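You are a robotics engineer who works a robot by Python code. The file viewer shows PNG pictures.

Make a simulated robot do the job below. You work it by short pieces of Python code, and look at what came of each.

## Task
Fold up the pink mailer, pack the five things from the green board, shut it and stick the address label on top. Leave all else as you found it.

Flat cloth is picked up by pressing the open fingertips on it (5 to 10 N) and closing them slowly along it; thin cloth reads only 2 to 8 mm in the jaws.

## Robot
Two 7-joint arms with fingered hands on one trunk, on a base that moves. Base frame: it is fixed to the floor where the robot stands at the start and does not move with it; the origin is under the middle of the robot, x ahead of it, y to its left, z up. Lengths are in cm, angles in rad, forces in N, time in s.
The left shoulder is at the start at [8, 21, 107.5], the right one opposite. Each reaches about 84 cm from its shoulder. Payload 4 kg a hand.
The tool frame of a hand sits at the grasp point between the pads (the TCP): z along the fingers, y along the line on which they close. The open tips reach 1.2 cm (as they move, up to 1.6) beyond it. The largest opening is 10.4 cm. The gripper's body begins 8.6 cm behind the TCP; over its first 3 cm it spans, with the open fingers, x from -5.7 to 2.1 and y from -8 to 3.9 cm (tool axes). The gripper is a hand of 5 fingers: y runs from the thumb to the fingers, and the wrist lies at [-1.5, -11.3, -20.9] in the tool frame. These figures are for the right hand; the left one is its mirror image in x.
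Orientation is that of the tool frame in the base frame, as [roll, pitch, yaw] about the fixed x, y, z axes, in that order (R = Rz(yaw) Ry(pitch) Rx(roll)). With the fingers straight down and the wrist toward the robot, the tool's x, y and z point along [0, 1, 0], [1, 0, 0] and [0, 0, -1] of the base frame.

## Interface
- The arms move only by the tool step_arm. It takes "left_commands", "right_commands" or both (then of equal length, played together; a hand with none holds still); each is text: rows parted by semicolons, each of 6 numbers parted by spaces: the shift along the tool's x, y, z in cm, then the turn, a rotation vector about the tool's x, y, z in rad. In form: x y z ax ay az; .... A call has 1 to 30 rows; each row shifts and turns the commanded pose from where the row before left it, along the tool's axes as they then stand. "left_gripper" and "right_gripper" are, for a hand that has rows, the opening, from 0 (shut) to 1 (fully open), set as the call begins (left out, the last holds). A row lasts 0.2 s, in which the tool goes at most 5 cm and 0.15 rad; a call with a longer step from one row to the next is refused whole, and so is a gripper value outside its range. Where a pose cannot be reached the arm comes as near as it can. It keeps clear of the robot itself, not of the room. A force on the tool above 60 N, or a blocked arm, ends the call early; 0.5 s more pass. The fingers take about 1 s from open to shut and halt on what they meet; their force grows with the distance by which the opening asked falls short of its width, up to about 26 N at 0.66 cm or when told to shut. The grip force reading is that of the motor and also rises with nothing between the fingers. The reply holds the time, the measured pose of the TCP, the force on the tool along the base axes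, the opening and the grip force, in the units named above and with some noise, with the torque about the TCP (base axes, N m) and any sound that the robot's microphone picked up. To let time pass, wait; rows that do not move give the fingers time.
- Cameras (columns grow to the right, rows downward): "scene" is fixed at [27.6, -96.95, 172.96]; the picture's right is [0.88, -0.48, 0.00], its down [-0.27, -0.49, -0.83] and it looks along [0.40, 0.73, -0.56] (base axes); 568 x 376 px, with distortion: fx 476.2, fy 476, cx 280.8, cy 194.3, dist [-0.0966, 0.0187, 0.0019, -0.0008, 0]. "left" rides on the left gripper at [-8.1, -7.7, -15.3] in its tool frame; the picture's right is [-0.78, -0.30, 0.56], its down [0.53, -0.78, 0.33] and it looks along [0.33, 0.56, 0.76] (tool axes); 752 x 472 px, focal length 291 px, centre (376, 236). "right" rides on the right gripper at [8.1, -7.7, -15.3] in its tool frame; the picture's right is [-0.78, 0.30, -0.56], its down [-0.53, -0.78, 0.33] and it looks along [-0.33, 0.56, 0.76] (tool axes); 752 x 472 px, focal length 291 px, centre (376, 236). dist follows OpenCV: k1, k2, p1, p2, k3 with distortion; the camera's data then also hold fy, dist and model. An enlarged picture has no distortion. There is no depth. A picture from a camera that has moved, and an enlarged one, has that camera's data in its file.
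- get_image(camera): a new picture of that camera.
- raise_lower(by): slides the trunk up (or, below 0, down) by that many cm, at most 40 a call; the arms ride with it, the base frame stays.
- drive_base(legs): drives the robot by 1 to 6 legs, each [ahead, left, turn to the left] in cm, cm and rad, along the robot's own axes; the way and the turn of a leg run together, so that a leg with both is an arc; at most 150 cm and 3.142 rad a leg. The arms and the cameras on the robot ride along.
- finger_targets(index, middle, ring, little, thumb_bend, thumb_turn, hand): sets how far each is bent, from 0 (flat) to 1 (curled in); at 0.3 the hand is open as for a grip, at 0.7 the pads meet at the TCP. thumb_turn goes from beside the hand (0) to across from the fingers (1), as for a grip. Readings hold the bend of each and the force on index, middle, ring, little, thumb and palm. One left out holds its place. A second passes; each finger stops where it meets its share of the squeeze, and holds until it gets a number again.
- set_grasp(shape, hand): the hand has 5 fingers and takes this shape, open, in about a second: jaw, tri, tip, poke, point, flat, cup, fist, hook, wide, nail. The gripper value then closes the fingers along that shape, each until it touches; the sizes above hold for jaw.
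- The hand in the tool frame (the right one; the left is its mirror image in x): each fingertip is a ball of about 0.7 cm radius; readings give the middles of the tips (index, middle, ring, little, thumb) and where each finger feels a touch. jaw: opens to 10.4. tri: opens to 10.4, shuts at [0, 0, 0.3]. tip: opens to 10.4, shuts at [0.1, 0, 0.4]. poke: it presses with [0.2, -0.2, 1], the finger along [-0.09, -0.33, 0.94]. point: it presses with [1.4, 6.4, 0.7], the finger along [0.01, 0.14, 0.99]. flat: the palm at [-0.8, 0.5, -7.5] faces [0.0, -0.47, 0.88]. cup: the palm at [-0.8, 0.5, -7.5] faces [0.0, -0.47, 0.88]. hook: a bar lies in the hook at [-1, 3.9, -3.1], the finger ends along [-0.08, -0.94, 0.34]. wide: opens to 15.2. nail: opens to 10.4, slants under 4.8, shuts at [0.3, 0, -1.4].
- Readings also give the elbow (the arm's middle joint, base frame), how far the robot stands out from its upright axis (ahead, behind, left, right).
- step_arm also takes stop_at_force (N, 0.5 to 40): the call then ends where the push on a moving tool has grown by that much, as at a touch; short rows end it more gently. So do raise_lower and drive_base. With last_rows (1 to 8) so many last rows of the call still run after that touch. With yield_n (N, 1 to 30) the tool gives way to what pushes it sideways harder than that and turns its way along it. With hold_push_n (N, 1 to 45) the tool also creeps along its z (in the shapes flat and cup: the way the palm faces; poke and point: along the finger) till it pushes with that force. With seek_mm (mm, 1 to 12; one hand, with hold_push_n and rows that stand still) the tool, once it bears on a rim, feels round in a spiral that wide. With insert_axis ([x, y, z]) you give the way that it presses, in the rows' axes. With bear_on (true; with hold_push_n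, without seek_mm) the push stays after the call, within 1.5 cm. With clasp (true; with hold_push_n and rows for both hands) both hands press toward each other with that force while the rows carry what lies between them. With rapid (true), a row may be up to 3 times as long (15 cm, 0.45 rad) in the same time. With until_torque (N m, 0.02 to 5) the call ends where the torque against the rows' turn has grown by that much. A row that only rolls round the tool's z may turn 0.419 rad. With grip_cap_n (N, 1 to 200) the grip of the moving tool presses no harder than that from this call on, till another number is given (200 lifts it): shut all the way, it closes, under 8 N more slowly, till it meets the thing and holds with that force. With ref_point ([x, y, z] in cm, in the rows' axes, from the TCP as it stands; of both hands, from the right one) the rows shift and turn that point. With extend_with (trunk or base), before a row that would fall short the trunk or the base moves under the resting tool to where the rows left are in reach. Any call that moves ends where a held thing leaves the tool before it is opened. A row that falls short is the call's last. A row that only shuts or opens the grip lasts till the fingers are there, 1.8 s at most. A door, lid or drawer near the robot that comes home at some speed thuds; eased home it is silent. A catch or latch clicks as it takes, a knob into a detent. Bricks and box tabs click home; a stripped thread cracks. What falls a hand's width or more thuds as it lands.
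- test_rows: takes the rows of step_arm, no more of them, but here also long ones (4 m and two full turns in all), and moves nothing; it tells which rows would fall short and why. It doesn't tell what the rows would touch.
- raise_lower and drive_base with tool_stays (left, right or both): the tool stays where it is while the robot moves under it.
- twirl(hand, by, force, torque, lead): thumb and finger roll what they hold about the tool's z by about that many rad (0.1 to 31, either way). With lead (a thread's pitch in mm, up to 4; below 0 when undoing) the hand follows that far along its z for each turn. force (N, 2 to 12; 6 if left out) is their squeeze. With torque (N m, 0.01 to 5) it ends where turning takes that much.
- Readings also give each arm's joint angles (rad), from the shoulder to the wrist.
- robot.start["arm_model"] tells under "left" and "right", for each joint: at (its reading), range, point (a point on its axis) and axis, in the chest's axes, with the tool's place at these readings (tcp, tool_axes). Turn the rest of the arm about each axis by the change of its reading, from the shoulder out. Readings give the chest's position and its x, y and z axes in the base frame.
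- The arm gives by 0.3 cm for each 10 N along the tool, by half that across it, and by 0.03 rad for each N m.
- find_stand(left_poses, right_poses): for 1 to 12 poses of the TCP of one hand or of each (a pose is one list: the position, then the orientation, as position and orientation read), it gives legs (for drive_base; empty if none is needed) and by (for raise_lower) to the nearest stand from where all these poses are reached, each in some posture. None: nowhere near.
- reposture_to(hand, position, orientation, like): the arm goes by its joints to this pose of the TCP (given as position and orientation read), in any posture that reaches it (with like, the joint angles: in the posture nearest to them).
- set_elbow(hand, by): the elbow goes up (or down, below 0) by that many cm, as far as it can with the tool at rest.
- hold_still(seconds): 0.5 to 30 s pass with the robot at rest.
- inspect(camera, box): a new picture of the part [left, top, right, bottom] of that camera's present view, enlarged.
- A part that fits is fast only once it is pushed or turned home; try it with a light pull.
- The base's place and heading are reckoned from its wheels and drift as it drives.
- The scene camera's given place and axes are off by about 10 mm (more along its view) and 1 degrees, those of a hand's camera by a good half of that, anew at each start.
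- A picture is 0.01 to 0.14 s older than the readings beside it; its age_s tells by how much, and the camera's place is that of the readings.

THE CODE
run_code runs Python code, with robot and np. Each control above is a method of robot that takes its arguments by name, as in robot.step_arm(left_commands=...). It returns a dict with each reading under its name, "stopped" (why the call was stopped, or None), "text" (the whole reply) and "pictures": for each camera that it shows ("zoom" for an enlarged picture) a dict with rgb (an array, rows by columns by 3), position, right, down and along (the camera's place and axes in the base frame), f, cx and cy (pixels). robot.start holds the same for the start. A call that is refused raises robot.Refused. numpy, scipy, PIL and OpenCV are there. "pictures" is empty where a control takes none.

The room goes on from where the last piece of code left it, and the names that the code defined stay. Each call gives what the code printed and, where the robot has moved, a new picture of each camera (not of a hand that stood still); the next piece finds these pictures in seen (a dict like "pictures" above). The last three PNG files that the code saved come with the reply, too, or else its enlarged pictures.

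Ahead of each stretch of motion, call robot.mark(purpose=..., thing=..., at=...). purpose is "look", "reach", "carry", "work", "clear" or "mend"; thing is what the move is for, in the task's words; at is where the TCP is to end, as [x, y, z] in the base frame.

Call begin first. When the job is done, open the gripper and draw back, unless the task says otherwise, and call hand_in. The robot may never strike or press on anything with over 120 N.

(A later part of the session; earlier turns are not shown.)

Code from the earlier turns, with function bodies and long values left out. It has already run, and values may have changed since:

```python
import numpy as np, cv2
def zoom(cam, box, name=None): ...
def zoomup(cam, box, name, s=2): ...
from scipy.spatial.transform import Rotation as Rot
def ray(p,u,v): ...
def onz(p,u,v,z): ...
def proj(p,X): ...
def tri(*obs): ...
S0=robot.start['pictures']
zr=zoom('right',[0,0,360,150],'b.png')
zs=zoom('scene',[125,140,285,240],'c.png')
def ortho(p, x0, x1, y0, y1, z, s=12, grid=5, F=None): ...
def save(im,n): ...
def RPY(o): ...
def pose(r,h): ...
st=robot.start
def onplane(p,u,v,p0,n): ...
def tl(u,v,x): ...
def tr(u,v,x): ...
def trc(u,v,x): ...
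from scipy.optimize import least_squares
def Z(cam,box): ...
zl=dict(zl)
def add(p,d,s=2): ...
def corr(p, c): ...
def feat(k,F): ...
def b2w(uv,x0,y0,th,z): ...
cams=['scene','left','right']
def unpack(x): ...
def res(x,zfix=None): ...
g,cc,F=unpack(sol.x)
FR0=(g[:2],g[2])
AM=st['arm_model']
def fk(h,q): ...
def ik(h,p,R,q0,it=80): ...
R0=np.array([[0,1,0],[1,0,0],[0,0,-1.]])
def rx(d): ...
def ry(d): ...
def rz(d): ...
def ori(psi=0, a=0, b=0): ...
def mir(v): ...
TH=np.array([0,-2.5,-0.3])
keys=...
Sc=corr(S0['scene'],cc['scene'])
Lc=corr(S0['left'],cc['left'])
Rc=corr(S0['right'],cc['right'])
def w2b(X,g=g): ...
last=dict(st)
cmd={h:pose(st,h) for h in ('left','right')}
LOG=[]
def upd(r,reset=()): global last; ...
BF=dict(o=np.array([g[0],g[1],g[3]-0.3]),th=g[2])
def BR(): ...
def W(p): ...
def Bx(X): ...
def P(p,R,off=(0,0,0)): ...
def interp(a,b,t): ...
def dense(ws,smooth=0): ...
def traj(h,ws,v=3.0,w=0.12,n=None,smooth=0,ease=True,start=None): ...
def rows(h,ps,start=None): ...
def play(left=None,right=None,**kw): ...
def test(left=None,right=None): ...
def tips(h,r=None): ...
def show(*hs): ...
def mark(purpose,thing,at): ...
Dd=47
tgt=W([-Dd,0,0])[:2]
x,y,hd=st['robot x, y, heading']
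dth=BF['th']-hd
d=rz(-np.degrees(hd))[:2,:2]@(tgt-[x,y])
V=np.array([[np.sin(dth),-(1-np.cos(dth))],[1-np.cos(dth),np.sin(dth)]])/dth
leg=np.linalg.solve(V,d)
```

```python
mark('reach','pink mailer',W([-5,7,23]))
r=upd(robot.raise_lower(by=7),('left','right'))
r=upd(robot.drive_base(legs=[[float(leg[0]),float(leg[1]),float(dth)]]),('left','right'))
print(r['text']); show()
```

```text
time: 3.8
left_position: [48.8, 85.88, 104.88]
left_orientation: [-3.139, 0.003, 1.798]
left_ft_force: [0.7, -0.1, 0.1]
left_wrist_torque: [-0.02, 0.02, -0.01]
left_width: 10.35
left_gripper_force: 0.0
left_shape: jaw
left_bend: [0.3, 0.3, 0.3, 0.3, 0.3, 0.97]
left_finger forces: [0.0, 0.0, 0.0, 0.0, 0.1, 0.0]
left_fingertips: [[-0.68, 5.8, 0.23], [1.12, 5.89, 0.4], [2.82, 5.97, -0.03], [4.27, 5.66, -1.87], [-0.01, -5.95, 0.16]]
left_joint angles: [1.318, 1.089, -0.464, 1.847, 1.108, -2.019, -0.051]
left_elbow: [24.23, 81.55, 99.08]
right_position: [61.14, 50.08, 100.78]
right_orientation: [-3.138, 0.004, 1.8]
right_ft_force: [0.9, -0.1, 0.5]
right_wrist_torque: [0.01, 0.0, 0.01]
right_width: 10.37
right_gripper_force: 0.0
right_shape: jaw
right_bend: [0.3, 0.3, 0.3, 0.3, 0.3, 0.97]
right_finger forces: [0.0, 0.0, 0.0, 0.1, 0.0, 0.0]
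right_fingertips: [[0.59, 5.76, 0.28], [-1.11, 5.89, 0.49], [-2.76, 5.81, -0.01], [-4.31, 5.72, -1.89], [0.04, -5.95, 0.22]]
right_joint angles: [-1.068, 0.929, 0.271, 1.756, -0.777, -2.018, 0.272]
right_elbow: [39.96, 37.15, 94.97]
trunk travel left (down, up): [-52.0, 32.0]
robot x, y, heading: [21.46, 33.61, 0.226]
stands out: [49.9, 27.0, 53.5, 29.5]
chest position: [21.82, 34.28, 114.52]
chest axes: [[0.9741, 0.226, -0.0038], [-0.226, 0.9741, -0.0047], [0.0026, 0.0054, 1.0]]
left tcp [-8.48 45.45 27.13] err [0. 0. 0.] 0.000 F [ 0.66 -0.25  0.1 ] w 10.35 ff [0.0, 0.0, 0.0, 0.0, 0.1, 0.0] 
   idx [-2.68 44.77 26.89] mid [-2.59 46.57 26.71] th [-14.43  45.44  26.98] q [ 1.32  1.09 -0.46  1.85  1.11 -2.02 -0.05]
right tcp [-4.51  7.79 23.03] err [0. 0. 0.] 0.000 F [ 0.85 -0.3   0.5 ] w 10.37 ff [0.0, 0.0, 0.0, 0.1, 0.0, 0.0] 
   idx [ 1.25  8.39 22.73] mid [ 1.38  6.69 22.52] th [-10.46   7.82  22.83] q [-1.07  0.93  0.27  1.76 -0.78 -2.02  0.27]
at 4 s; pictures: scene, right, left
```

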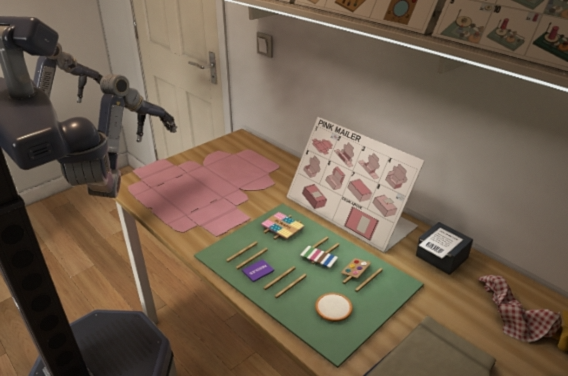

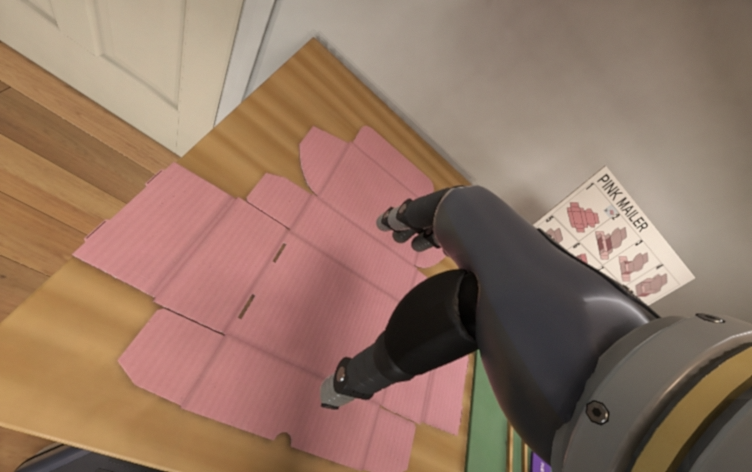

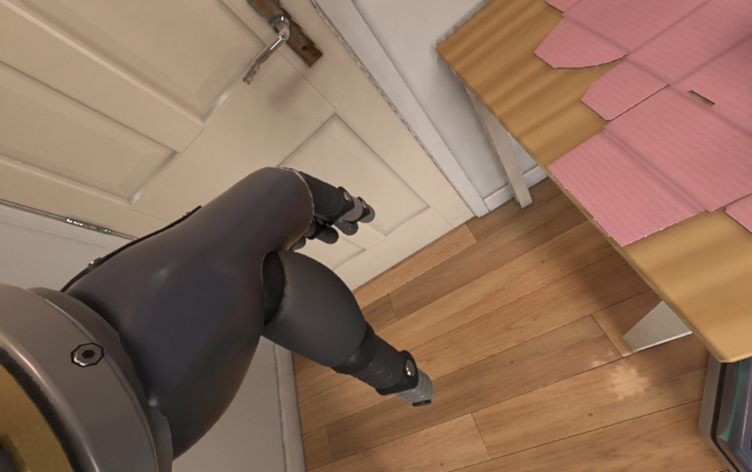

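```python
def arc(c,r,a0,a1,n=6): return [(c[0]+r*np.cos(np.radians(t)),c[1]+r*np.sin(np.radians(t))) for t in np.linspace(a0,a1,n)]
def Hm(pt,ax,deg):
    M=np.eye(4); R=Rot.from_rotvec(np.array(ax,float)*np.radians(deg)).as_matrix(); M[:3,:3]=R; M[:3,3]=np.array(pt)-R@np.array(pt); return M
ZH=0.15
def panels(A={},top=0.3):
    a=lambda k:A.get(k,0); out={}
    def put(n,poly,M): out[n]=(np.c_[np.array(poly),np.full(len(poly),top),np.ones(len(poly))]@M.T)[:,:3]
    I=np.eye(4); put('B',[(-7.65,-11.85),(7.65,-11.85),(7.65,11.85),(-7.65,11.85)],I)
    MF=Hm([-7.65,0,ZH],[0,1,0],a('F')); MK=Hm([7.65,0,ZH],[0,-1,0],a('K')); ML=MK@Hm([15.3,0,ZH],[0,-1,0],a('L')); MT=ML@Hm([30.16,0,ZH],[0,-1,0],a('T'))
    put('F',[(-7.65,-11.55),(-7.65,11.55),(-15.28,11.55)]+arc((-15.28,0),1.14,90,-90)+[(-15.28,-11.55)],MF)
    put('K',[(7.65,-11.55),(15.3,-11.55),(15.3,11.55),(7.65,11.55)],MK)
    put('L',[(15.3,-10.7),(30.16,-10.7),(30.16,10.7),(15.3,10.7)],ML)
    put('T',[(30.16,-10.35)]+arc((35.3,-8.35),2,-90,0)+arc((35.3,8.35),2,0,90)+[(30.16,10.35)],MT)
    for s,n in ((1,'l'),(-1,'r')):
        m=lambda poly,su=1:[(su*u,s*v) for u,v in poly]
        ear=[(7.92,11.55),(7.95,18.3),(8.3,18.66),(13.48,18.66),(14.74,16.18),(15.08,11.55)]
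        put('F'+n,m(ear,-1),MF@Hm([0,s*11.55,ZH],[s,0,0],a('F'+n)))
        put('K'+n,m(ear),MK@Hm([0,s*11.55,ZH],[s,0,0],a('K'+n)))
        put('D'+n,m([(15.5,10.7),(15.75,12.1),(16.6,13.5),(17.9,14.9),(19.7,16.25),(21.92,17.46),(27.11,17.44),(29.55,10.7)]),ML@Hm([0,s*10.7,ZH],[s,0,0],a('D'+n)))
        MS=Hm([0,s*11.85,ZH],[s,0,0],a('S'+n)); M1=MS@Hm([0,s*19.5,ZH],[s,0,0],a('I'+n)/2); M2=M1@Hm([0,s*20.2,ZH],[s,0,0],a('I'+n)/2)
        put('S'+n,m([(-7.72,11.85),(7.72,11.85),(7.72,19.5),(-7.72,19.5)]),MS)
        put('R'+n,m([(-7.45,19.5),(7.45,19.5),(7.42,20.2),(-7.42,20.2)]),M1)
        put('I'+n,m([(-7.42,20.2),(7.42,20.2),(7.04,27.59),(5.4,27.59),(5.3,27.93),(2.75,27.93),(2.65,27.59),(-2.65,27.59),(-2.75,27.93),(-5.3,27.93),(-5.4,27.59),(-7.04,27.59)]),M2)
    return out
SC=1.0
def overlay(p,A={},s=1,col=(0,255,255),only=None,top=0.3):
    im=np.ascontiguousarray(p['rgb']); 
    if s!=1: im=cv2.resize(im,None,fx=s,fy=s,interpolation=cv2.INTER_CUBIC)
    im=im.copy()
    for n,pl in panels(A,top).items():
        if only and n not in only: continue
        X=np.array([W(q*SC) for q in pl]); 
        if np.any((X-p['position'])@p['along']<1): continue
        uv=(proj(p,X)+.5)*s-.5
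        cv2.polylines(im,[np.round(uv*16).astype(np.int32)],True,col,1,cv2.LINE_AA,4)
    return im
# outline samples of the flat blank
pn=panels(); mask=np.zeros((1400,1400),np.uint8)
for n,pl in pn.items(): cv2.fillPoly(mask,[np.round((pl[:,:2]+[25,35])*20).astype(np.int32)],1)
OUT=[]
for n,pl in pn.items():
    for a,b in zip(pl[:,:2],np.roll(pl[:,:2],-1,0)):
        L=np.linalg.norm(b-a)
        if L<2.4 or (n[0]=='D' and L<5): continue
        t=(b-a)/L; nn=np.array([t[1],-t[0]])
        for s_ in np.arange(0.6,L-0.5,0.8):
            q=a+t*s_; ins=[mask[int((q[1]+k*nn[1]+35)*20),int((q[0]+k*nn[0]+25)*20)] for k in (-0.6,0.6)]
            if ins[0]!=ins[1]: OUT.append((q,nn if ins[0] else -nn,n))
print(len(OUT))
def pinkness(rgb):
    f=rgb.astype(np.float32)+4; return f
def edges(p,pose3,zt,sc,rng=1.2,skip=()):
    im=cv2.GaussianBlur(p['rgb'].astype(np.float32),(0,0),0.7); o=[]
    for q,nn,n in OUT:
        if n in skip: continue
        ts=np.linspace(-rng,rng,61); X=np.array([b2w((q+nn*t)*sc,*pose3,zt) for t in ts])
        if np.any((X-p['position'])@p['along']<1): continue
        uv=proj(p,X).astype(np.float32)
        if uv.min()<3 or uv[:,0].max()>im.shape[1]-4 or uv[:,1].max()>im.shape[0]-4: continue
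        c=cv2.remap(im,uv[None,:,0],uv[None,:,1],cv2.INTER_LINEAR)[0]; c0=c[:4].mean(0)
        if not(c0[0]>90 and c0[0]>1.25*c0[1] and c0[2]>0.9*c0[1]): continue
        dd=np.linalg.norm((c-c0)*[.5,.5,1],axis=1); far=dd[-10:].mean()
        if dd.max()<22: continue
        k=np.argmax(dd>18); mx=dd[k:k+6].max(); k=np.argmax(dd>mx/2)
        if k<3: continue
        f=(mx/2-dd[k-1])/(dd[k]-dd[k-1]); o.append((q,nn,uv[k-1]*(1-f)+uv[k]*f))
    return o
zR1=Z('right',[60,110,480,470]); zL1=Z('left',[500,0,752,260])
cur=np.array([g[0],g[1],g[2]])
save(np.vstack([overlay(corr(zR1,cc['right'])),overlay(corr(zL1,cc['left']))]),'a.png')
```

```text
198
at 4 s; pictures: a.png
```

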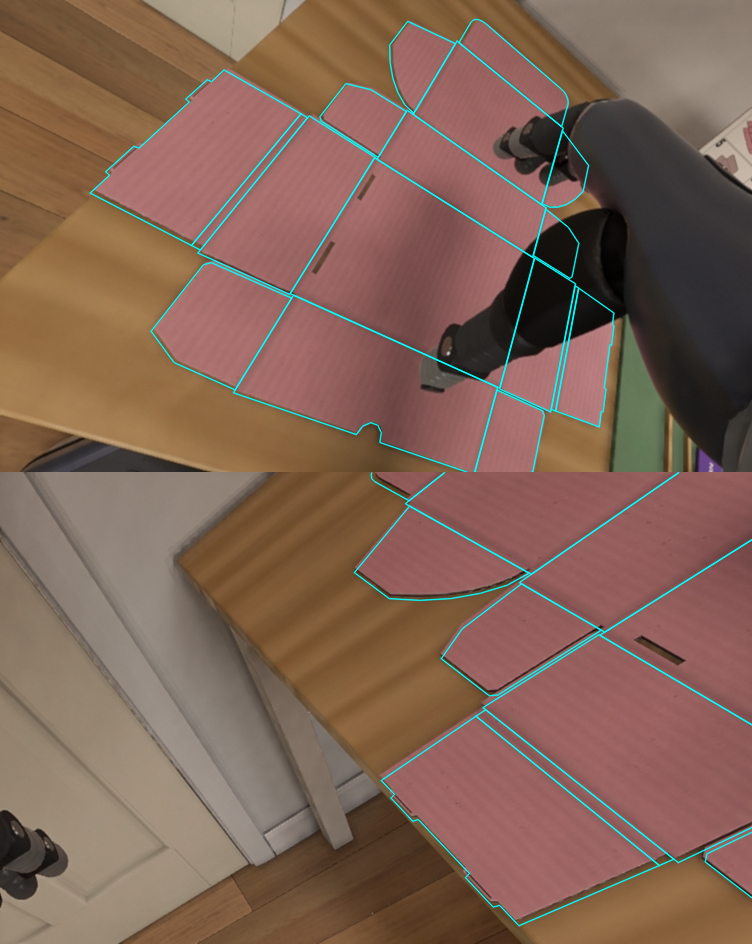

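```python
zs=dict(zs);zs['cam']='scene';zr=dict(zr);zr['cam']='right'
views=[(zs,0),(zl,0),(zr,0),(zR1,1),(zL1,1)]
def fit_all(views,x,zfix=None,iters=2,nep=2):
    for it in range(iters):
        def un(x): return x[0],x[1],{c:x[2+6*i:8+6*i] for i,c in enumerate(cams)},x[20:20+3*nep].reshape(-1,3)
        zt,sc,cc_,eps=un(x)
        ED=[edges(corr(p,cc_[p['cam']]),eps[e],zt,sc,rng=1.0 if it==0 else 0.6) for p,e in views]
        def rs(x):
            zt,sc,cc_,eps=un(x); r=[]
            for (p,e),ed in zip(views,ED):
                if not ed: continue
                pc=corr(p,cc_[p['cam']]); q=np.array([a for a,_,_ in ed]); nn=np.array([a for _,a,_ in ed]); uv=np.array([a for _,_,a in ed])
                d=np.c_[(uv[:,0]-pc['cx'])/pc['f'],(uv[:,1]-pc['cy'])/pc['f'],np.ones(len(uv))]@np.array([pc['right'],pc['down'],pc['along']])
                X=pc['position']+d*((zt-pc['position'][2])/d[:,2])[:,None]
                c,s=np.cos(eps[e][2]),np.sin(eps[e][2]); dd=X[:,:2]-eps[e][:2]; b=np.c_[c*dd[:,0]+s*dd[:,1],-s*dd[:,0]+c*dd[:,1]]
                rr=((b-q*sc)*nn).sum(1)/0.12; r+=list(rr/np.sqrt(1+rr**2/2))
            r+=list(cc_['scene']/np.array([.012]*3+[.7,.7,1.5]))
            for c in ('left','right'): r+=list(cc_[c]/np.array([.007]*3+[.4,.4,.6]))
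            if zfix: r.append((zt-zfix)/0.05)
            for e in range(1,nep): r+=list((eps[e]-eps[e-1])/[1,1,0.01])
            return np.array(r)
        so=least_squares(rs,x); x=so.x
    print([len(e) for e in ED],np.sqrt(np.mean(so.fun**2)),'sd',np.sqrt(np.diag(np.linalg.inv(so.jac.T@so.jac)))[[0,1,-3,-2]])
    zt,sc,cc_,eps=un(x); print('z %.2f sc %.4f'%(zt,sc),eps[:,:2],np.degrees(eps[:,2]))
    for c in cams: print(c,np.degrees(cc_[c][:3]),cc_[c][3:])
    return x,zt,sc,cc_,eps
xx=np.r_[g[3],1,cc['scene'],cc['left'],cc['right'],cur,cur]
xx,zt,sc,cc,eps=fit_all(views,xx)
```

```text
[186, 159, 62, 146, 64] 0.4618226507894503 sd [0.39 0.01 0.31 0.32]
z 78.30 sc 0.9998 [[67.3  43.42]
 [67.54 43.35]] [13.02 12.56]
scene [-0.29  0.47  0.81] [-0.2   0.12 -0.38]
left [ 0.19 -0.53 -0.26] [0.08 0.25 0.34]
right [-0.06  0.71 -0.48] [ 0.29 -0.2  -0.11]
at 4 s; pictures: none, as the robot has not moved
```

```python
BF['o']=np.array([eps[1][0],eps[1][1],zt-0.3]); BF['th']=eps[1][2]
mark('reach','pink mailer',W([-2,-3,3]))
upd(robot.set_grasp(shape='nail',hand='left'))
print(last['left_fingertips'],last['left_bend'],last['left_width'])
RH=ry(-22)@ori(75,0)
tr_=traj('right',[P([-3,-2,10],ry(-15)@ori(60,0)),P([-2,-3,3.2],RH)],smooth=3)
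RL0=ori(-58,30); THo=np.array([0,-2.5,-0.3])
tl_=traj('left',[P([12,27,12],ori(-45,22),THo),P([18.5,20,5],RL0,THo)],smooth=4)
print(len(tr_),len(tl_)); test(tl_,tr_)
```

```text
[[-0.01, 5.8, 0.22], [0.9, -0.33, -4.4], [2.46, -0.61, -5.2], [3.64, -0.91, -5.44], [-0.01, -5.95, 0.16]] [0.31, 0.9, 0.93, 0.92, 0.33, 0.97] 9.78
13 17
left_commands every row is in reach
left fingertips at the last pose, as now bent (base frame): [[86.3, 61.3, 86.9], [81.5, 67.5, 88.0], [82.2, 69.1, 88.4], [82.7, 70.1, 88.8], [79.2, 68.6, 81.0]]
right_commands every row is in reach
right fingertips at the last pose, as now bent (base frame): [[65.8, 45.5, 81.4], [67.4, 45.5, 81.9], [68.9, 45.4, 82.9], [69.6, 44.9, 85.2], [66.0, 33.8, 80.6]]
at 5 s; pictures: scene, left
```

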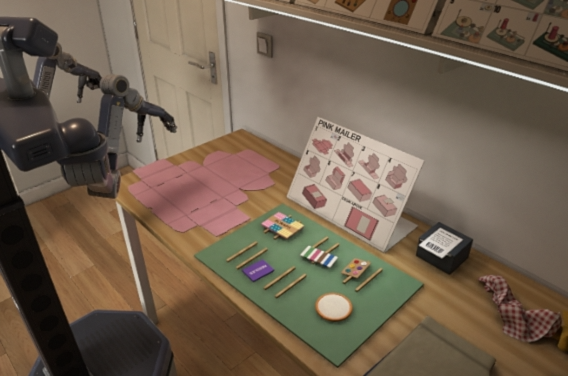

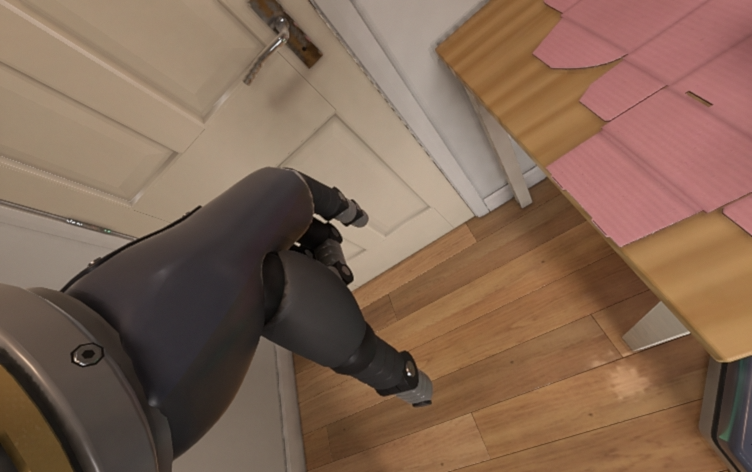

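```python
n=17
tr_=traj('right',[P([-3,-2,10],ry(-15)@ori(60,0)),P([-2,-3,3.2],RH)],smooth=3,n=n)
r=play(tl_,tr_,left_gripper=0.42,right_gripper=0.5); show(); print(last['left_fingertips'],last['left_bend'],last['right_fingertips'])
zA=Z('left',[260,150,500,380]); zB=Z('scene',[130,110,250,200])
up=lambda im,s=2: cv2.resize(im,None,fx=s,fy=s,interpolation=cv2.INTER_CUBIC)
save(overlay(corr(zA,cc['left'])),'a.png'); save(up(zB['rgb']),'b.png')
```

```text
left joints allow a turn about the tool's z of: [0.524, -3.316]|right joints allow a turn about the tool's z of: [4.538, -0.873]
left tcp [19.48 17.74  6.17] err [-0.25 -0.3   0.18] 0.007 F [-0.47  1.13 -0.2 ] w 4.28 ff [0.0, 0.1, 0.0, 0.0, 0.1, 0.0] 
   idx [20.36 16.11  8.76] mid [18.78 20.4  10.09] th [17.62 20.52  6.04] q [ 0.52  0.92 -0.68  0.78  1.64 -1.13 -1.36]
right tcp [-2.1  -3.35  3.34] err [-0.1  -0.35  0.14] 0.007 F [ 1.42 -0.52 -0.3 ] w 5.14 ff [0.0, 0.0, 0.1, 0.0, 0.0, 0.0] 
   idx [-1.66  0.01  3.08] mid [-0.17 -0.44  3.67] th [-2.72 -6.5   2.73] q [-0.8   0.18  0.67  1.91  0.45 -1.44 -1.23]
[[-0.13, 2.88, -1.33], [0.83, -0.34, -4.7], [2.51, -0.7, -5.54], [3.63, -0.72, -6.24], [-0.09, -2.97, -1.54]] [0.62, 0.93, 0.95, 0.96, 0.4, 1.0] [[0.58, 3.33, 0.41], [-1.09, 3.31, 0.42], [-2.69, 3.4, -0.02], [-4.29, 3.68, -1.2], [-0.05, -3.25, 0.34]]
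at 12 s; pictures: scene, right, left, a.png, b.png
```

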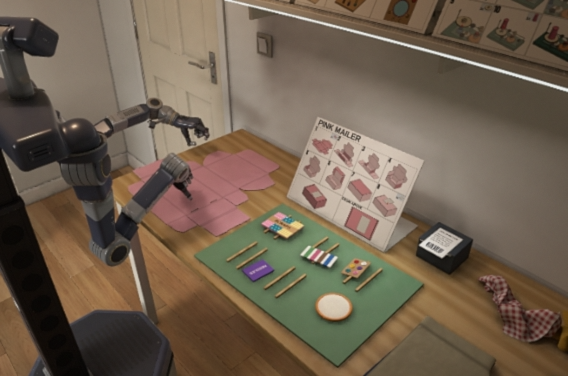

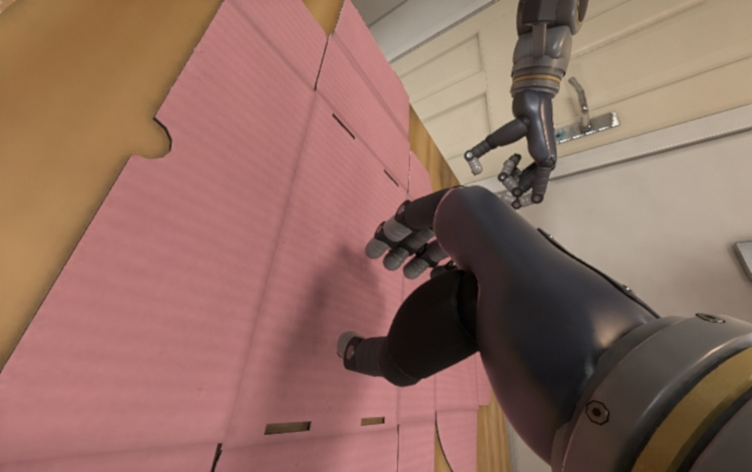

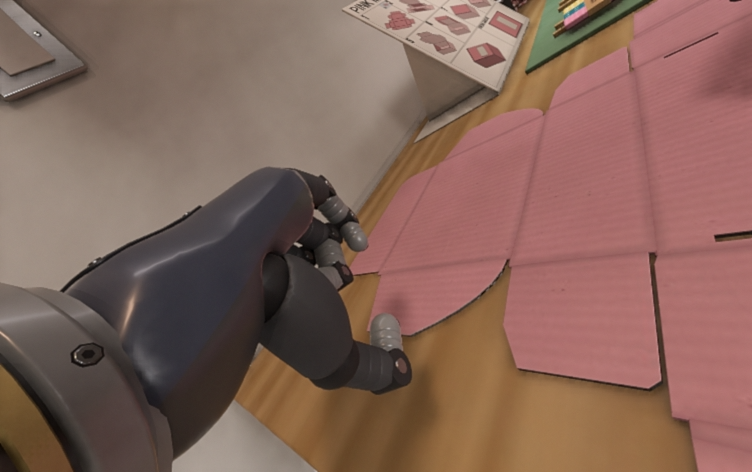

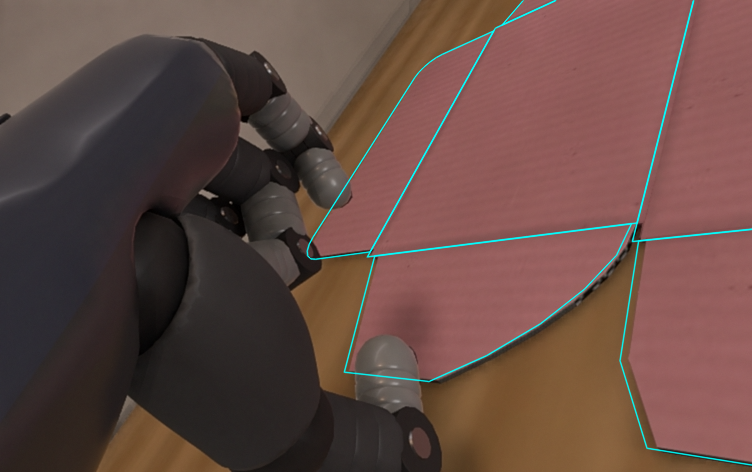

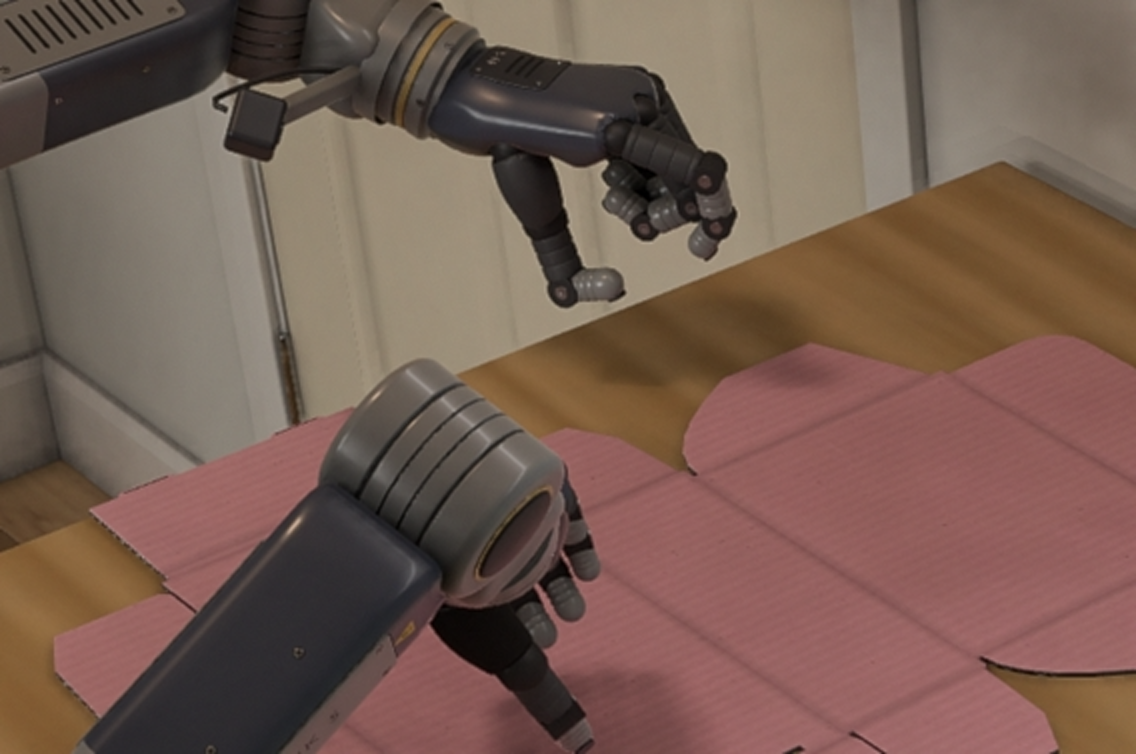

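```python
print(last['chest position'],last['chest axes'],last['robot x, y, heading'])
zA=Z('right',[450,110,570,215]); zB=Z('scene',[180,115,220,150]); zC=Z('left',[340,300,430,400])
def dots(p,Xs,s=2,r_cm=0.7):
    im=up(np.ascontiguousarray(p['rgb']),s).copy()
    for X in Xs:
        uv=(proj(p,X)[0]+.5)*s-.5; rr=p['f']*s*r_cm/((X-p['position'])@p['along'])
        cv2.circle(im,(int(uv[0]),int(uv[1])),int(rr),(0,255,0),1)
    return im
TL=[W(t) for t in tips('left')]
save(dots(corr(zA,cc['right']),TL),'a.png'); save(dots(corr(zB,cc['scene']),TL),'b.png'); save(dots(corr(zC,cc['left']),TL,s=1),'c.png')
```

```text
[21.72, 33.56, 114.41] [[0.9742, 0.2255, -0.0025], [-0.2255, 0.9742, -0.0007], [0.0023, 0.0013, 1.0]] [21.32, 33.86, 0.229]
at 12 s; pictures: a.png, b.png, c.png
```

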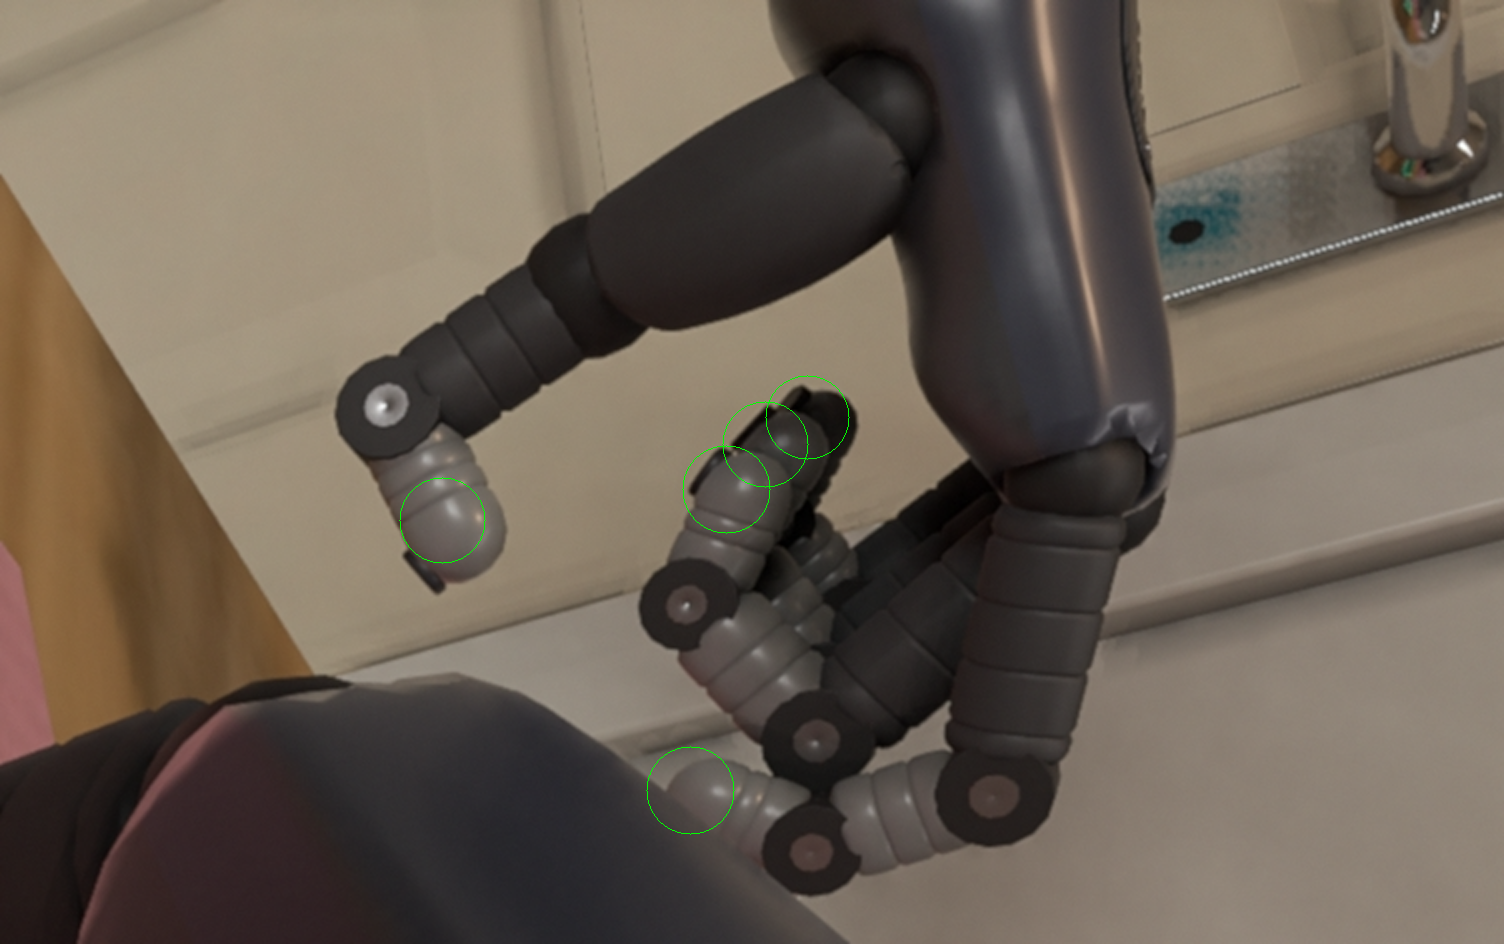

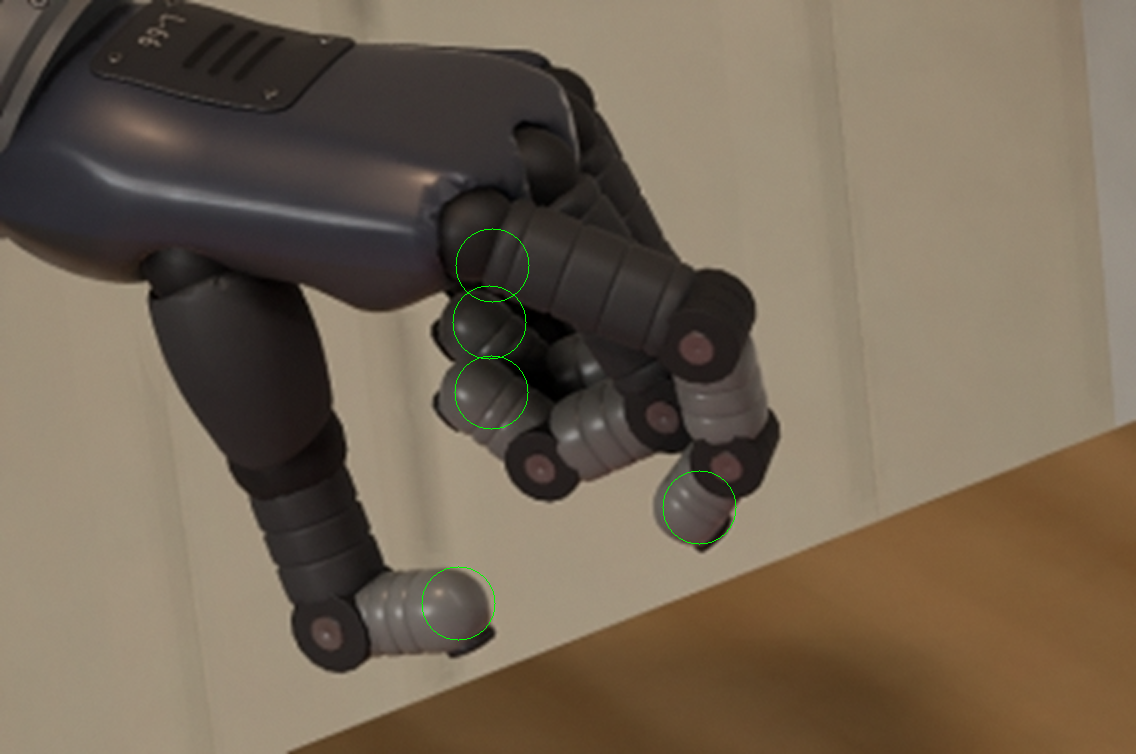

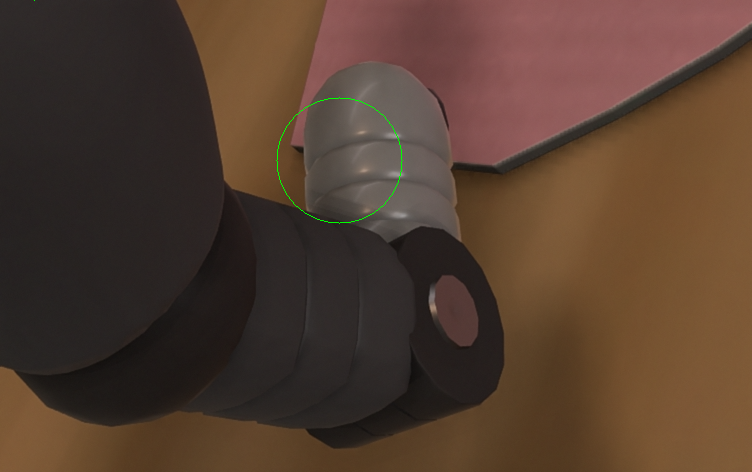

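```python
pL,RL=pose(last,'left'); zAc=corr(zA,cc['right'])
def tl(u,v,x=-0.1): return RL.T@(onplane(zAc,u/2,v/2,pL+RL[:,0]*x,RL[:,0])-pL)
o=np.array(last['left_fingertips'][4])-tl(455,530); print(o)
for k,(u,v,x) in dict(IP=(387,405,-.7),nailtip=(440,591,-.1),nailback=(404,557,-.1),MCP=(590,285,-.1),CMC=(875,110,0),iMCP=(1070,480,-.6),iPIP=(993,797,-1),iDIP=(810,853,-.8),itip=(705,795,-.1),mPIP=(815,740,.3),mDIP=(686,605,.3),palm=(915,360,0),back=(1170,400,0),back2=(1135,20,0)).items(): print(k,tl(u,v,x)+o)
```

```text
[ 0.01 -0.27  0.03]
IP [-0.69 -5.08 -2.19]
nailtip [-0.09 -2.42 -0.73]
nailback [-0.09 -3.24 -0.7 ]
MCP [-0.09 -4.26 -5.43]
CMC [ 0.01 -3.11 -9.68]
iMCP [-0.59  2.85 -7.84]
iPIP [-0.99  5.6  -4.22]
iDIP [-0.79  4.54 -1.93]
itip [-0.09  2.81 -1.39]
mPIP [ 0.31  3.24 -3.03]
mDIP [ 0.31  0.37 -3.11]
palm [ 0.01  0.01 -7.67]
back [ 0.01  2.88 -9.44]
back2 [  0.01  -1.43 -12.56]
at 12 s; pictures: none, as the robot has not moved
```

```python
for h in ('left','right'): cmd[h]=pose(last,h)
def level(h,R,dz=0.15):
    t=np.array(last[h+'_fingertips']); best=None
    for a in np.arange(-15,15,0.25):
        R2=R@rx(a); e=abs((R2@t[4])[2]-dz-(R2@t[0])[2])
        if best is None or e<best[0]: best=(e,R2)
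    return best[1]
RH2=level('right',RH); ti=np.array(last['right_fingertips'][0])
mark('work','pink mailer',W([-2,-3,1.3]))
r=play(right=traj('right',[P([-1.6,0,1.7],RH2,ti)],v=0.8))
r=play(right=traj('right',[P([-1.6,0,0.3],RH2,ti)],v=0.3,ease=False),stop_at_force=4); show('right')
r=play(right=[cmd['right']]*5,hold_push_n=14,bear_on=True); show('right'); print(r['text'])
```

```text
right joints allow a turn about the tool's z of: [4.363, -1.047]
STOP: stopped in row 4 (right hand): the force on the tool changed by as much as was asked; the commanded pose now lies on the row's line, as far along as the tool got
right joints allow a turn about the tool's z of: [4.363, -1.047]|stopped in row 4 (right hand): the force on the tool changed by as much as was asked; the commanded pose now lies on the row's line, as far along as the tool got
right tcp [-1.97 -3.23  1.77] err [0. 0. 0.] 0.000 F [-0.48  0.62  0.4 ] w 5.12 ff [0.2, 0.0, 0.1, 0.1, 0.0, 0.1] 
   idx [-1.45  0.1   1.25] mid [ 0.04 -0.35  1.85] th [-2.67 -6.4   1.41] q [-0.83  0.17  0.63  1.88  0.34 -1.41 -1.19]
right joints allow a turn about the tool's z of: [4.189, -1.047]
right tcp [-1.9  -3.03  1.59] err [0. 0. 0.] 0.000 F [-4.64 -0.61 13.3 ] w 5.09 ff [9.3, 0.0, 0.0, 0.1, 4.5, 0.0] 
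   idx [-1.5   0.12  1.1 ] mid [ 0.11 -0.15  1.71] th [-2.67 -6.34  1.19] q [-0.82  0.18  0.62  1.87  0.35 -1.4  -1.19]
time: 15.3
left_position: [82.72, 64.9, 84.37]
left_orientation: [2.622, 0.001, 0.78]
left_ft_force: [0.4, 1.1, 0.3]
left_mean force: [0.02, 0.08, 0.01]
left_wrist_torque: [0.01, -0.02, -0.02]
left_width: 4.28
left_gripper_force: 0.1
left_shape: nail
left_bend: [0.62, 0.93, 0.95, 0.96, 0.4, 1.0]
left_finger forces: [0.0, 0.1, 0.0, 0.2, 0.0, 0.1]
left_fingertips: [[-0.13, 2.88, -1.33], [0.83, -0.34, -4.7], [2.51, -0.7, -5.54], [3.63, -0.72, -6.24], [-0.09, -2.97, -1.54]]
left_joint angles: [0.52, 0.925, -0.675, 0.766, 1.644, -1.129, -1.37]
left_elbow: [40.7, 72.36, 95.2]
right_position: [66.35, 39.98, 79.59]
right_orientation: [3.109, 0.38, 3.079]
right_ft_force: [-4.4, -1.6, 13.3]
right_mean force: [-3.83, -1.01, 11.58]
right_still pressing with: 14
right_wrist_torque: [0.15, 0.11, 0.08]
right_width: 5.09
right_gripper_force: 0.0
right_shape: jaw
right_bend: [0.51, 0.5, 0.5, 0.5, 0.52, 1.0]
right_finger forces: [9.3, 0.0, 0.0, 0.1, 4.5, 0.0]
right_fingertips: [[0.64, 3.13, 0.38], [-1.09, 3.31, 0.42], [-2.69, 3.4, -0.02], [-4.29, 3.68, -1.2], [-0.02, -3.41, 0.33]]
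right_touch: [[1.02, 3.27, 1.28], -, -, -, [0.37, -3.81, 1.18]]
right_joint angles: [-0.822, 0.18, 0.625, 1.869, 0.349, -1.398, -1.194]
right_elbow: [35.02, 18.5, 84.66]
right joints allow a turn about the tool's z of: [4.189, -1.047]
trunk travel left (down, up): [-52.0, 32.0]
robot x, y, heading: [21.31, 33.86, 0.229]
stands out: [71.5, 27.0, 40.6, 30.0]
chest position: [21.53, 33.69, 114.55]
chest axes: [[0.9743, 0.2255, -0.0006], [-0.2255, 0.9743, -0.0007], [0.0005, 0.0009, 1.0]]
at 15 s; pictures: scene, right
```

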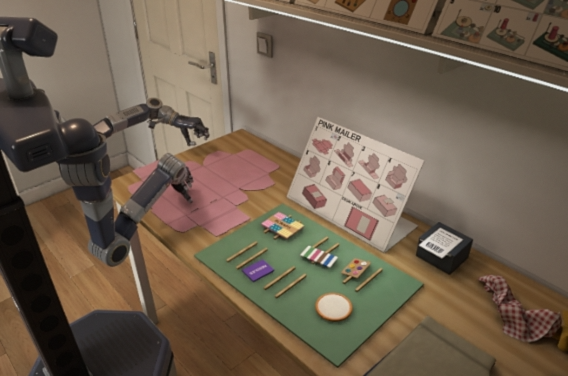

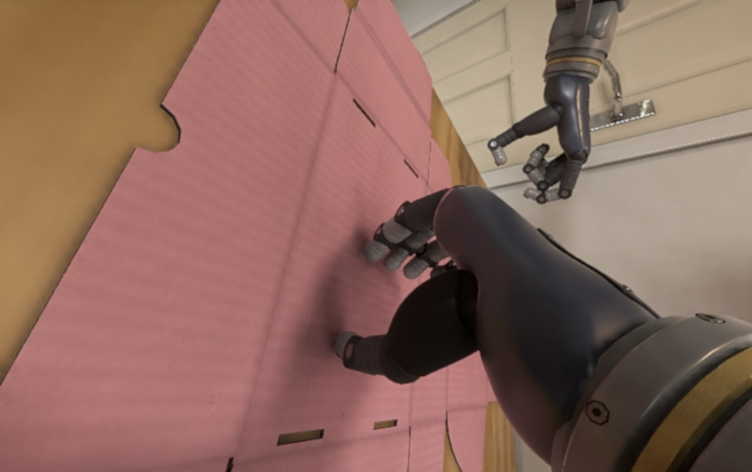

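```python
RL0=ori(-57,22); THo=np.array([0,-4,-0.9])
mark('reach','lid of the pink mailer',P([19.2,18.2,1.0],RL0,THo)[0])
r=play(left=traj('left',[P([19.0,18.6,2.6],RL0,THo)],v=1.0),left_gripper=0.6); show('left'); print(last['left_fingertips'],last['left_bend'])
def sideview(h='left',cam='right',name='a.png',w=50,X=None):
    p=corr(robot.get_image(camera=cam)['pictures'][cam],cc[cam]); X=W(tips(h)[4]) if X is None else X
    u,v=proj(p,X)[0]; z=corr(Z(cam,[int(u-w),int(v-w*.63),int(u+w),int(v+w*.63)]),cc[cam]); save(dots(z,[W(t) for t in tips(h)]),name); return z
zv=sideview()
```

```text
left joints allow a turn about the tool's z of: [0.349, -2.793]
left tcp [21.36 15.07  3.13] err [ 0.16 -0.14 -0.13] 0.001 F [-0.64 -0.57 -0.1 ] w 6.22 ff [0.0, 0.0, 0.0, 0.1, 0.0, 0.0] 
   idx [23.24 12.24  4.8 ] mid [20.93 17.26  7.36] th [19.3  18.28  2.08] q [ 0.4   0.99 -0.72  0.64  1.56 -1.05 -1.31]
[[0.04, 3.77, -0.27], [0.83, -0.34, -4.7], [2.51, -0.7, -5.54], [3.63, -0.72, -6.24], [0.02, -3.94, -0.45]] [0.49, 0.93, 0.95, 0.96, 0.38, 1.0]
at 18 s; pictures: scene, left, a.png
```

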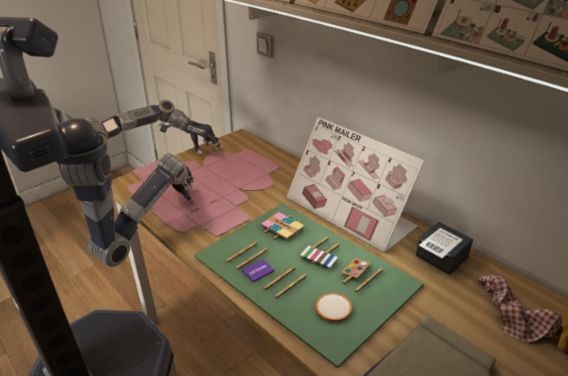

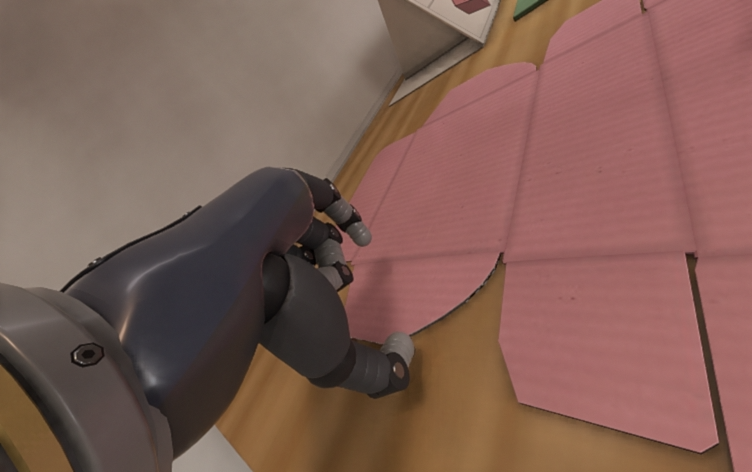

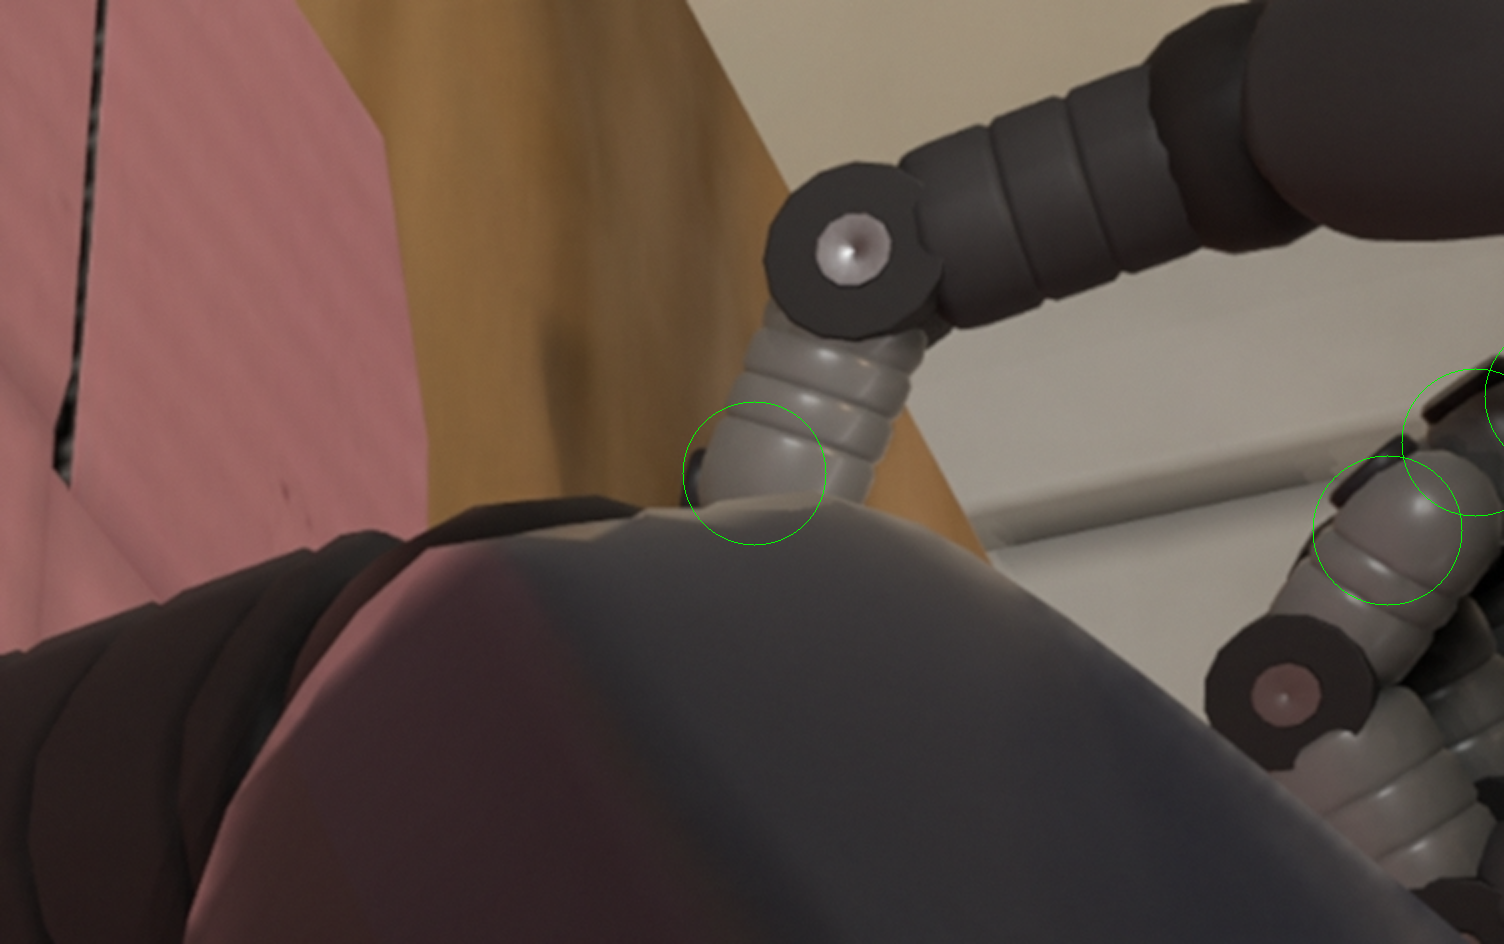

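```python
pL,RL=pose(last,'left'); zAc=zv
a_=tl(854,248,-0.8); b_=tl(785,478,0.0); d=b_-a_; print(a_,b_,d,np.degrees(np.arctan2(d[1],d[2])))
print(tl(765,325,0)-tl(700,470,0), tl(925,345,0)-tl(872,480,0))
zq=corr(Z('left',[340,270,520,400]),cc['left']); save(overlay(zq),'a.png')
```

```text
[-0.8  -5.08 -2.47] [ 0.   -3.73 -0.67] [0.8  1.35 1.8 ] 36.800065064964365
[-0.   -0.82 -1.23] [ 0.   -0.8  -1.06]
at 18 s; pictures: a.png
```

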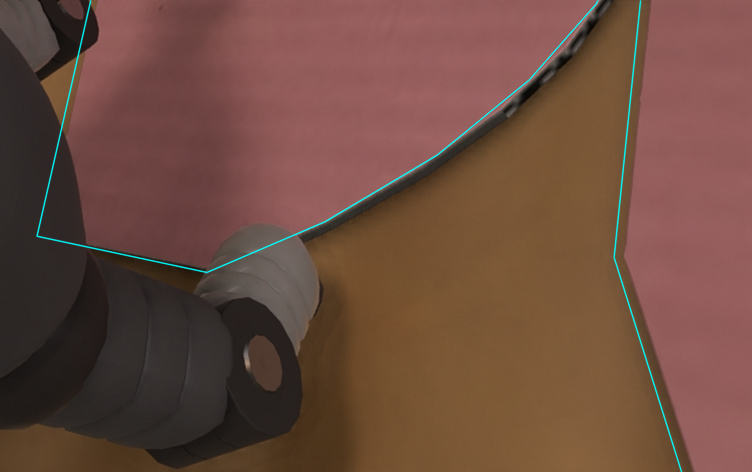

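```python
RL0=ori(-57,36); THo=np.array(last['left_fingertips'][4]); dirn=np.array([np.cos(np.radians(-57)),np.sin(np.radians(-57)),0])
def tip_cmd(h,off): return Bx(cmd[h][0]+cmd[h][1]@off)
def touch(h):
    t=last.get(h+'_touch'); 
    return t
r=play(left=traj('left',[P([19.3,18.25,1.5],RL0,THo)],v=1.0,w=0.08))
r=play(left=traj('left',[P([19.35,18.15,0.3],RL0,THo)],v=0.15,ease=False),stop_at_force=2.5); show('left'); print(r.get('left_touch'))
```

```text
left joints allow a turn about the tool's z of: [0.349, -0.698]
STOP: stopped in row 8 (left hand): the force on the tool changed by as much as was asked; the commanded pose now lies on the row's line, as far along as the tool got
left joints allow a turn about the tool's z of: [0.349, -0.698]|stopped in row 8 (left hand): the force on the tool changed by as much as was asked; the commanded pose now lies on the row's line, as far along as the tool got
left tcp [21.32 15.19  2.66] err [0. 0. 0.] 0.000 F [-0.08  0.12  1.7 ] w 6.28 ff [0.0, 0.0, 0.1, 0.0, 1.2, 0.1] 
   idx [22.92 12.77  5.09] mid [20.36 18.18  6.28] th [19.51 18.02  0.72] q [ 0.39  0.9  -0.55  0.55  1.75 -1.09 -1.62]
[None, None, None, None, [0.26, -3.94, 0.47]]
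at 21 s; pictures: scene, left
```

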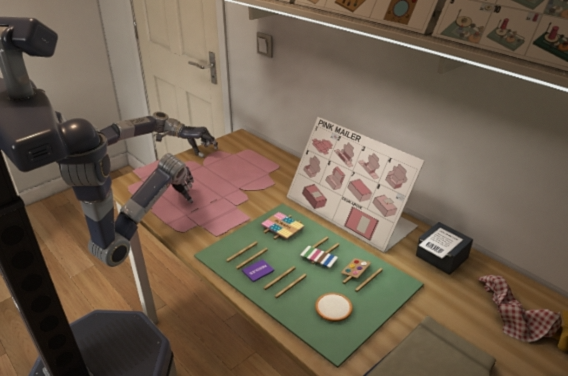

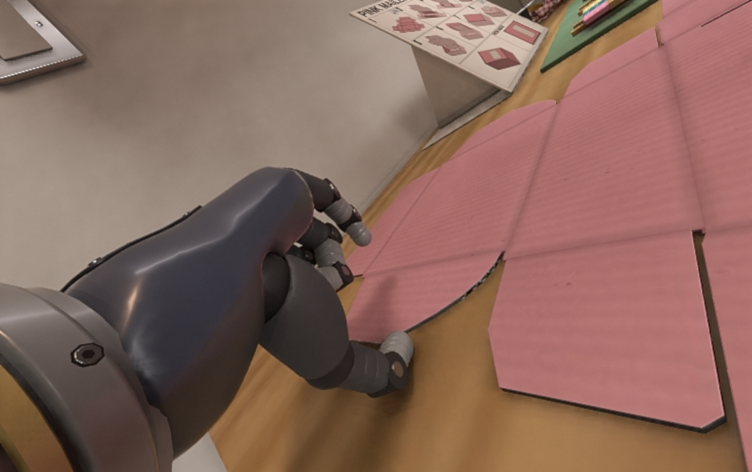

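```python
mark('work','lid of the pink mailer',W([21.5,15,2.7]))
t0=tip_cmd('left',THo); t0[2]-=0.03
r=play(left=traj('left',[P(t0+dirn*2.6,RL0,THo)],v=0.2,ease=False),stop_at_force=4); show(); print(r.get('left_touch'),last['left_fingertips'][4])
zq=corr(Z('left',[340,270,520,400]),cc['left']); save(overlay(zq),'a.png')
zq=corr(Z('scene',[185,125,235,165]),cc['scene']); save(up(zq['rgb']),'b.png')
```

```text
STOP: stopped in row 8 (left hand): the force on the tool changed by as much as was asked; the commanded pose now lies on the row's line, as far along as the tool got
left joints allow a turn about the tool's z of: [0.175, -0.698]|stopped in row 8 (left hand): the force on the tool changed by as much as was asked; the commanded pose now lies on the row's line, as far along as the tool got
left tcp [22.01 14.13  2.79] err [0. 0. 0.] 0.000 F [-0.59  0.13 -0.1 ] w 6.21 ff [0.0, 0.0, 0.0, 0.0, 0.2, 0.0] 
   idx [23.61 11.74  5.24] mid [21.06 17.16  6.38] th [20.16 17.02  0.82] q [ 0.35  0.93 -0.53  0.5   1.77 -1.07 -1.64]
right tcp [-1.76 -3.1   1.6 ] err [ 0.14 -0.07  0.01] 0.004 F [-1.18 -0.25 13.2 ] w 5.16 ff [8.4, 0.0, 0.0, 0.0, 5.2, 0.0] 
   idx [-1.21  0.22  1.11] mid [ 0.26 -0.23  1.72] th [-2.58 -6.38  1.24] q [-0.82  0.18  0.62  1.87  0.35 -1.39 -1.2 ]
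None [0.03, -3.93, -0.43]
at 23 s; pictures: scene, left, a.png, b.png
```

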